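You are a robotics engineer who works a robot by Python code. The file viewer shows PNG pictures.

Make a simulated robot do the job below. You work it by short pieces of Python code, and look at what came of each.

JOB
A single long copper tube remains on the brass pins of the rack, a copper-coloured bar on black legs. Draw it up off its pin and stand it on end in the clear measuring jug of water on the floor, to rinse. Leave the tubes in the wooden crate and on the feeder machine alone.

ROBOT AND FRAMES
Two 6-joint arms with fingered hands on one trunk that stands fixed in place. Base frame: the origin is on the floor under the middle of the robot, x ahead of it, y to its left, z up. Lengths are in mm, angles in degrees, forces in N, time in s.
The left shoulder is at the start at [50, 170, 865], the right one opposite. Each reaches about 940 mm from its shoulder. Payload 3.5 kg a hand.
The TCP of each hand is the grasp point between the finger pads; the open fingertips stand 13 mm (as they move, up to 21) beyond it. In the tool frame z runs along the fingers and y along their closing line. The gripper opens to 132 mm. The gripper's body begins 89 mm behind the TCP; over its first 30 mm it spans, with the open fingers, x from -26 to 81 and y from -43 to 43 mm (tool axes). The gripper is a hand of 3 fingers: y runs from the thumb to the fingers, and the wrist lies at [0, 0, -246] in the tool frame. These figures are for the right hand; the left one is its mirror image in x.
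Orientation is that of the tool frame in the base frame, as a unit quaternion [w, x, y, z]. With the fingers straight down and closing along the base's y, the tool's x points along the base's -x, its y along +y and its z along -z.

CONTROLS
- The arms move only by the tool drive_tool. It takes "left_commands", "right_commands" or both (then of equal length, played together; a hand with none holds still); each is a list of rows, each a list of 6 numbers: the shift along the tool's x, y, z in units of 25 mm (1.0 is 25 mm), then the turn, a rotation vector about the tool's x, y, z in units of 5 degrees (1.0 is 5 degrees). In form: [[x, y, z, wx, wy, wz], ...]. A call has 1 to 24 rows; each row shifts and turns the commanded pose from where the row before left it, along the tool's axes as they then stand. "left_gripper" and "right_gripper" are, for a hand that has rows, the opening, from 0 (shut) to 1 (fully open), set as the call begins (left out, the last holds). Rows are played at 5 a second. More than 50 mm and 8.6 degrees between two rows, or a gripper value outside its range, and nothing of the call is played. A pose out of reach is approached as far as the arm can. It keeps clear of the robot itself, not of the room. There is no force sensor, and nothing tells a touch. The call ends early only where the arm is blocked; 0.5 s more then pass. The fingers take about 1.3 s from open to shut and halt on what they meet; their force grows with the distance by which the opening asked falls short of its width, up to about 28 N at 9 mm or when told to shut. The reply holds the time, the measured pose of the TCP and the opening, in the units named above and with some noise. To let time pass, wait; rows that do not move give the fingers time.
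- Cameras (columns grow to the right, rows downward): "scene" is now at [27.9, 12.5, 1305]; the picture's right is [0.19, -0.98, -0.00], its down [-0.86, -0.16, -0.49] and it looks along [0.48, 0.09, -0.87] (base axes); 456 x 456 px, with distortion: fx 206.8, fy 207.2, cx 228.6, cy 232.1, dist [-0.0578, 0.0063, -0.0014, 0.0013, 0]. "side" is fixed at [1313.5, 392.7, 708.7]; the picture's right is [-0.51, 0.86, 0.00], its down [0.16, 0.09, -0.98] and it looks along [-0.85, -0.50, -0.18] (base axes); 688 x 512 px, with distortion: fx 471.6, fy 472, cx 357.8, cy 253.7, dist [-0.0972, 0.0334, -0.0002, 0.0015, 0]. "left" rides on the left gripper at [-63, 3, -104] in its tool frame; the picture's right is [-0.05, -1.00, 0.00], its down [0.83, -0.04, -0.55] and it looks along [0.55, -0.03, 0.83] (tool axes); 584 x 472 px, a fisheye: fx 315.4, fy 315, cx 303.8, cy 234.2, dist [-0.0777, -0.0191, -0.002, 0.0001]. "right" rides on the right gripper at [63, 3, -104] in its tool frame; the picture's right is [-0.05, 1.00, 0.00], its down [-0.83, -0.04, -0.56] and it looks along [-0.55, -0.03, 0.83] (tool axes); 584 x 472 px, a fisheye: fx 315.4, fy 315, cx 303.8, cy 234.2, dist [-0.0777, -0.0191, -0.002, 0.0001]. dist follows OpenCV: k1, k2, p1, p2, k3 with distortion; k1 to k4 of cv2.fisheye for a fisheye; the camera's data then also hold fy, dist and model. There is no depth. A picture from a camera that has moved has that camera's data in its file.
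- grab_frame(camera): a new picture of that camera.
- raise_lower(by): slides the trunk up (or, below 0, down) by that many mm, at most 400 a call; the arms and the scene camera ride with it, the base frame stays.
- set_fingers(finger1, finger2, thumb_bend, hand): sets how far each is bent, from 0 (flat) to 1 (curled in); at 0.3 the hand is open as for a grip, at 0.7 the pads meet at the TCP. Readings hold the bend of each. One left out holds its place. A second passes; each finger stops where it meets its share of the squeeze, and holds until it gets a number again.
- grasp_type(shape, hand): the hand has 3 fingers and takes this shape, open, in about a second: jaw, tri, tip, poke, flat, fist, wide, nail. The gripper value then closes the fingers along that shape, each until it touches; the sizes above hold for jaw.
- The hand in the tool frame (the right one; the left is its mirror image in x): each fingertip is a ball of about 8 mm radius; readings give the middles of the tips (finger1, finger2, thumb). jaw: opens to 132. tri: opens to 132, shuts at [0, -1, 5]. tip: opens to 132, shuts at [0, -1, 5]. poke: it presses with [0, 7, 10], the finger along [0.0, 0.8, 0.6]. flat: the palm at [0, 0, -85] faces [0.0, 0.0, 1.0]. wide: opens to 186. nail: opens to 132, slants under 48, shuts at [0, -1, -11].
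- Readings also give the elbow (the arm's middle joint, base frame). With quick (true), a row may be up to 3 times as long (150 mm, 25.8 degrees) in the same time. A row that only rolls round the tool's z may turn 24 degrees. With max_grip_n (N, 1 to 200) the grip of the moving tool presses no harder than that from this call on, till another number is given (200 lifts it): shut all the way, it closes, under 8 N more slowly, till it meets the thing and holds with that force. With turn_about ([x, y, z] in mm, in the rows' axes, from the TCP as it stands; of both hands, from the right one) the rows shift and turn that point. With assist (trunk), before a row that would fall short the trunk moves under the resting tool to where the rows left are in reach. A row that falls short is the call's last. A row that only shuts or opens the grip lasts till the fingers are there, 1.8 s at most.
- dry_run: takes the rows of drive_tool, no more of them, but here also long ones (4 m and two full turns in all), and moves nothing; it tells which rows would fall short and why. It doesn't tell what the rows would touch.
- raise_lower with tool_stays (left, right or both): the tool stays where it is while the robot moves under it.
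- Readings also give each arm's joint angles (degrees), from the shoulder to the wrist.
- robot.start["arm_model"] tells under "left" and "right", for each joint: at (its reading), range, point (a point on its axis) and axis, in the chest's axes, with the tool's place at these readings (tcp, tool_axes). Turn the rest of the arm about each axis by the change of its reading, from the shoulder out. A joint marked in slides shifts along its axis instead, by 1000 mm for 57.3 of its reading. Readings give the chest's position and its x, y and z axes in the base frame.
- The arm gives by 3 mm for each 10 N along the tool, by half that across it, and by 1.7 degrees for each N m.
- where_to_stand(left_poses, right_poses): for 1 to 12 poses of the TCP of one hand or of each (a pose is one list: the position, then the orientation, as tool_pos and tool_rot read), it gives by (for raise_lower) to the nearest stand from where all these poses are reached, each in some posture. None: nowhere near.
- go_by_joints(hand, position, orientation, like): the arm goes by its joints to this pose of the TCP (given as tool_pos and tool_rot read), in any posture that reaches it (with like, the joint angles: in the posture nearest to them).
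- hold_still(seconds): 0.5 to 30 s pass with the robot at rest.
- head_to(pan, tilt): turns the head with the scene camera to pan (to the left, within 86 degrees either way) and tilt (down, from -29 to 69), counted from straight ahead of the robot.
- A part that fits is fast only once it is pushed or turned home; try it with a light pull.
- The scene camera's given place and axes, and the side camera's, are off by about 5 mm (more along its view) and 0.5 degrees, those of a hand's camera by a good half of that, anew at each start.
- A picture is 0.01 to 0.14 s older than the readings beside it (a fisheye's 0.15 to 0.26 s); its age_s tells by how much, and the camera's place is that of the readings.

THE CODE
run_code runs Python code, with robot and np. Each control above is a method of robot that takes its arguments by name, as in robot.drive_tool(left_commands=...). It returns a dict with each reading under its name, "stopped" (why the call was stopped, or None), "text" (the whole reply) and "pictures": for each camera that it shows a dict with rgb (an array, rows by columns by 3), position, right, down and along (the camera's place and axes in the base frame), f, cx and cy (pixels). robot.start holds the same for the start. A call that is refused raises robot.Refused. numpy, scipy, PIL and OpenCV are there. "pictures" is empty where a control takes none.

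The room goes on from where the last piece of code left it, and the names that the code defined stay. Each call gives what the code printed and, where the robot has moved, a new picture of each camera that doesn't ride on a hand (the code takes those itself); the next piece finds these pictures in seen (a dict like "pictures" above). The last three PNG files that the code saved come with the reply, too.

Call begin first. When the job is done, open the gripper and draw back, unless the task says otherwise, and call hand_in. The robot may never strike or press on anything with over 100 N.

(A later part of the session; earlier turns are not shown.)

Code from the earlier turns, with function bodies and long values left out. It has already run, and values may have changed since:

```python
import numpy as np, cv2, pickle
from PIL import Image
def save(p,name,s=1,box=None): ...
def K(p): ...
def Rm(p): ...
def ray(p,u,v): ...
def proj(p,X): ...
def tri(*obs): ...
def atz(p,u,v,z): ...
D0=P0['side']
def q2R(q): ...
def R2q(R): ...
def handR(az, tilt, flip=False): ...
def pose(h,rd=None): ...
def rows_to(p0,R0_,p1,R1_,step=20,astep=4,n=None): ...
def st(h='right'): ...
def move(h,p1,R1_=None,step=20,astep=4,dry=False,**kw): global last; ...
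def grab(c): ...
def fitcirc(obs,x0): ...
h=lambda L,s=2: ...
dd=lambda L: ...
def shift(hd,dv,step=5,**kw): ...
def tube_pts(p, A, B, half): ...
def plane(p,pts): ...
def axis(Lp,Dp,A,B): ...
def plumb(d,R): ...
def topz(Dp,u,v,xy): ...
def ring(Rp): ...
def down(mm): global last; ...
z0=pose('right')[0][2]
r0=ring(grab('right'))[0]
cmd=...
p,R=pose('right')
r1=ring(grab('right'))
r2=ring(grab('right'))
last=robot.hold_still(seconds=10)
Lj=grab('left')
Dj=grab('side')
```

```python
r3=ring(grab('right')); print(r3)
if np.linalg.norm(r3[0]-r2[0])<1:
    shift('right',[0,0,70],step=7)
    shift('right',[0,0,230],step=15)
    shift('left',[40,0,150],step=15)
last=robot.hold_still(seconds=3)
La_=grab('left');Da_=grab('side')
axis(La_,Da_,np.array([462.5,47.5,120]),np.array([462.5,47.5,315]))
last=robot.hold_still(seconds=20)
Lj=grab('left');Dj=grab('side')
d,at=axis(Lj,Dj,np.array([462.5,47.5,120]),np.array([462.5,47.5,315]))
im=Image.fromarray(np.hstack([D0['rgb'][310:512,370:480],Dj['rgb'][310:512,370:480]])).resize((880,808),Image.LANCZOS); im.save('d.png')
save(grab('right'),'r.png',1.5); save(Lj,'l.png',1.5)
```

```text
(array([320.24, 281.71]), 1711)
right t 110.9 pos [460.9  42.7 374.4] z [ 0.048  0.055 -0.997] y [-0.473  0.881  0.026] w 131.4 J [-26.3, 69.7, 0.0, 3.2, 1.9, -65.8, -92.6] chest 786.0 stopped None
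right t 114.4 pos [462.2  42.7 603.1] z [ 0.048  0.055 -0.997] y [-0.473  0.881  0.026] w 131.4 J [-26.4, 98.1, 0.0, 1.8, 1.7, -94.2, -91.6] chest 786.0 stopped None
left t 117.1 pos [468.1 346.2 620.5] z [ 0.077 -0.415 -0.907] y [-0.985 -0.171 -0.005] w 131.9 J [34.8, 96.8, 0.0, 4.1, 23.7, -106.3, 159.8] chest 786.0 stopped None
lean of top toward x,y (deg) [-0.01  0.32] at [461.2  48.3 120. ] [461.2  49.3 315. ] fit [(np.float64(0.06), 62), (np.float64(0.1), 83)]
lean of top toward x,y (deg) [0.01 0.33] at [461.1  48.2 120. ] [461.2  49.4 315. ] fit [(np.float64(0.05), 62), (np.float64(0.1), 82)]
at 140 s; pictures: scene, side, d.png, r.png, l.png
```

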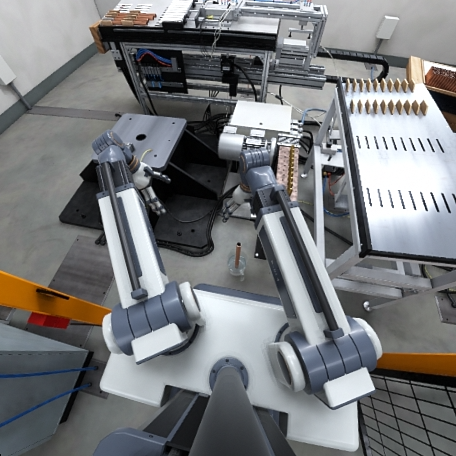

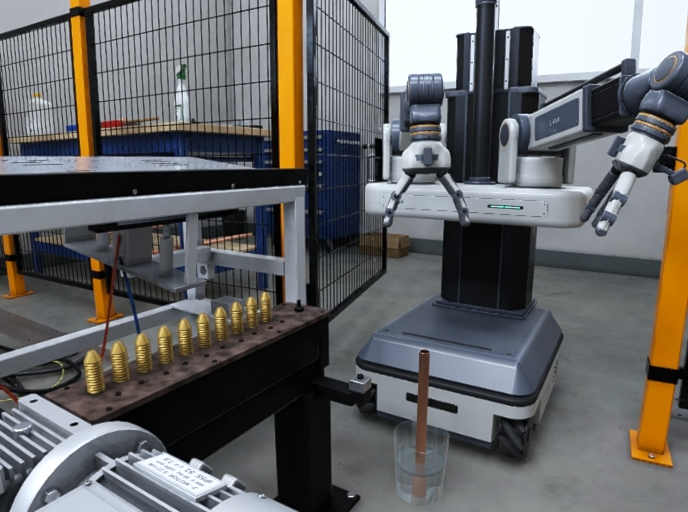

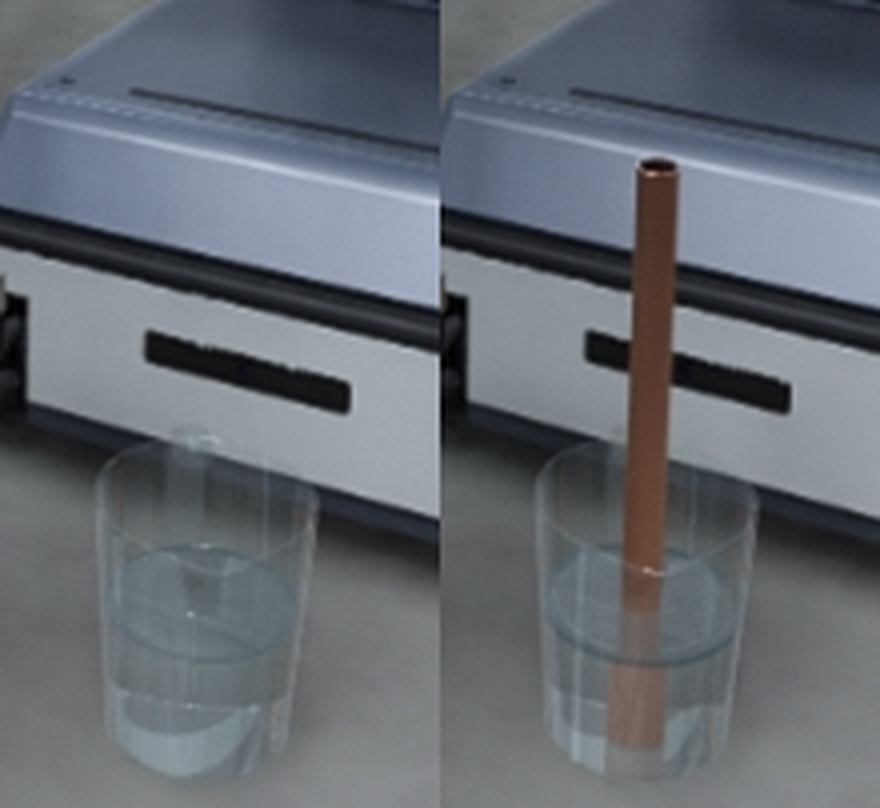

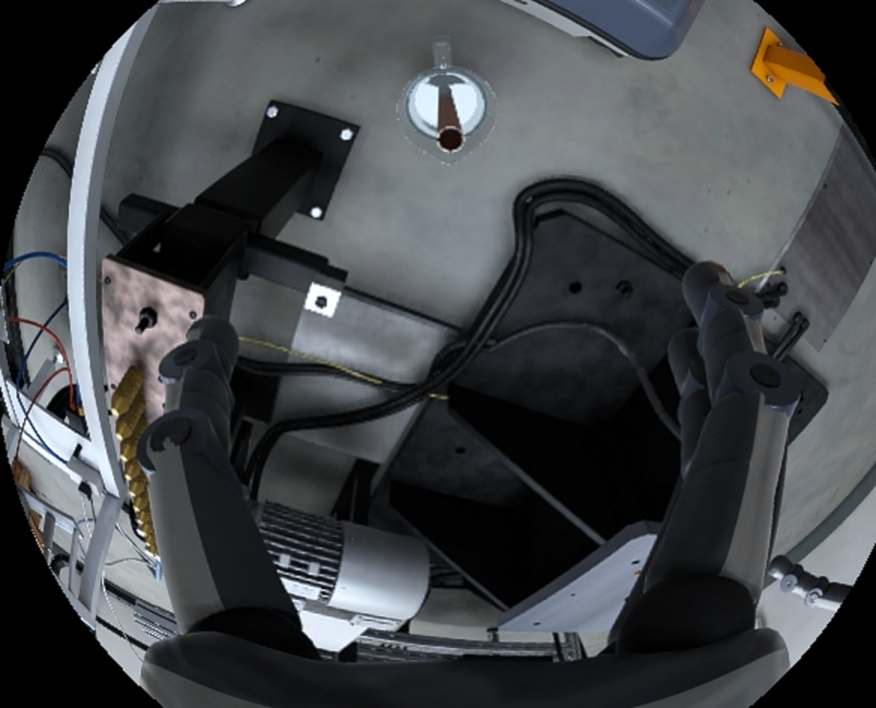

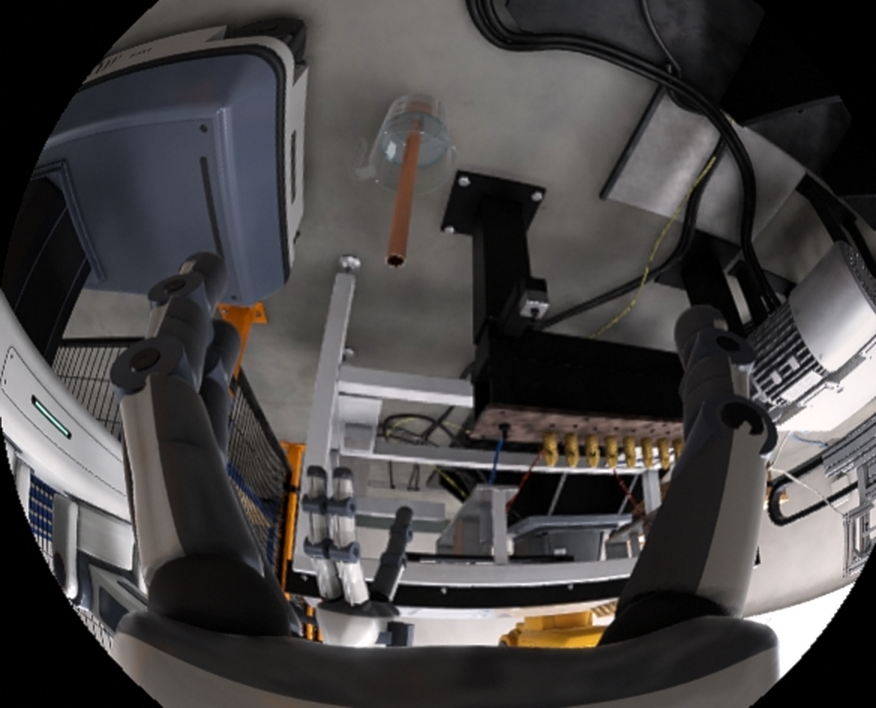

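Request:
hand_in()

```text
Handed in.
```

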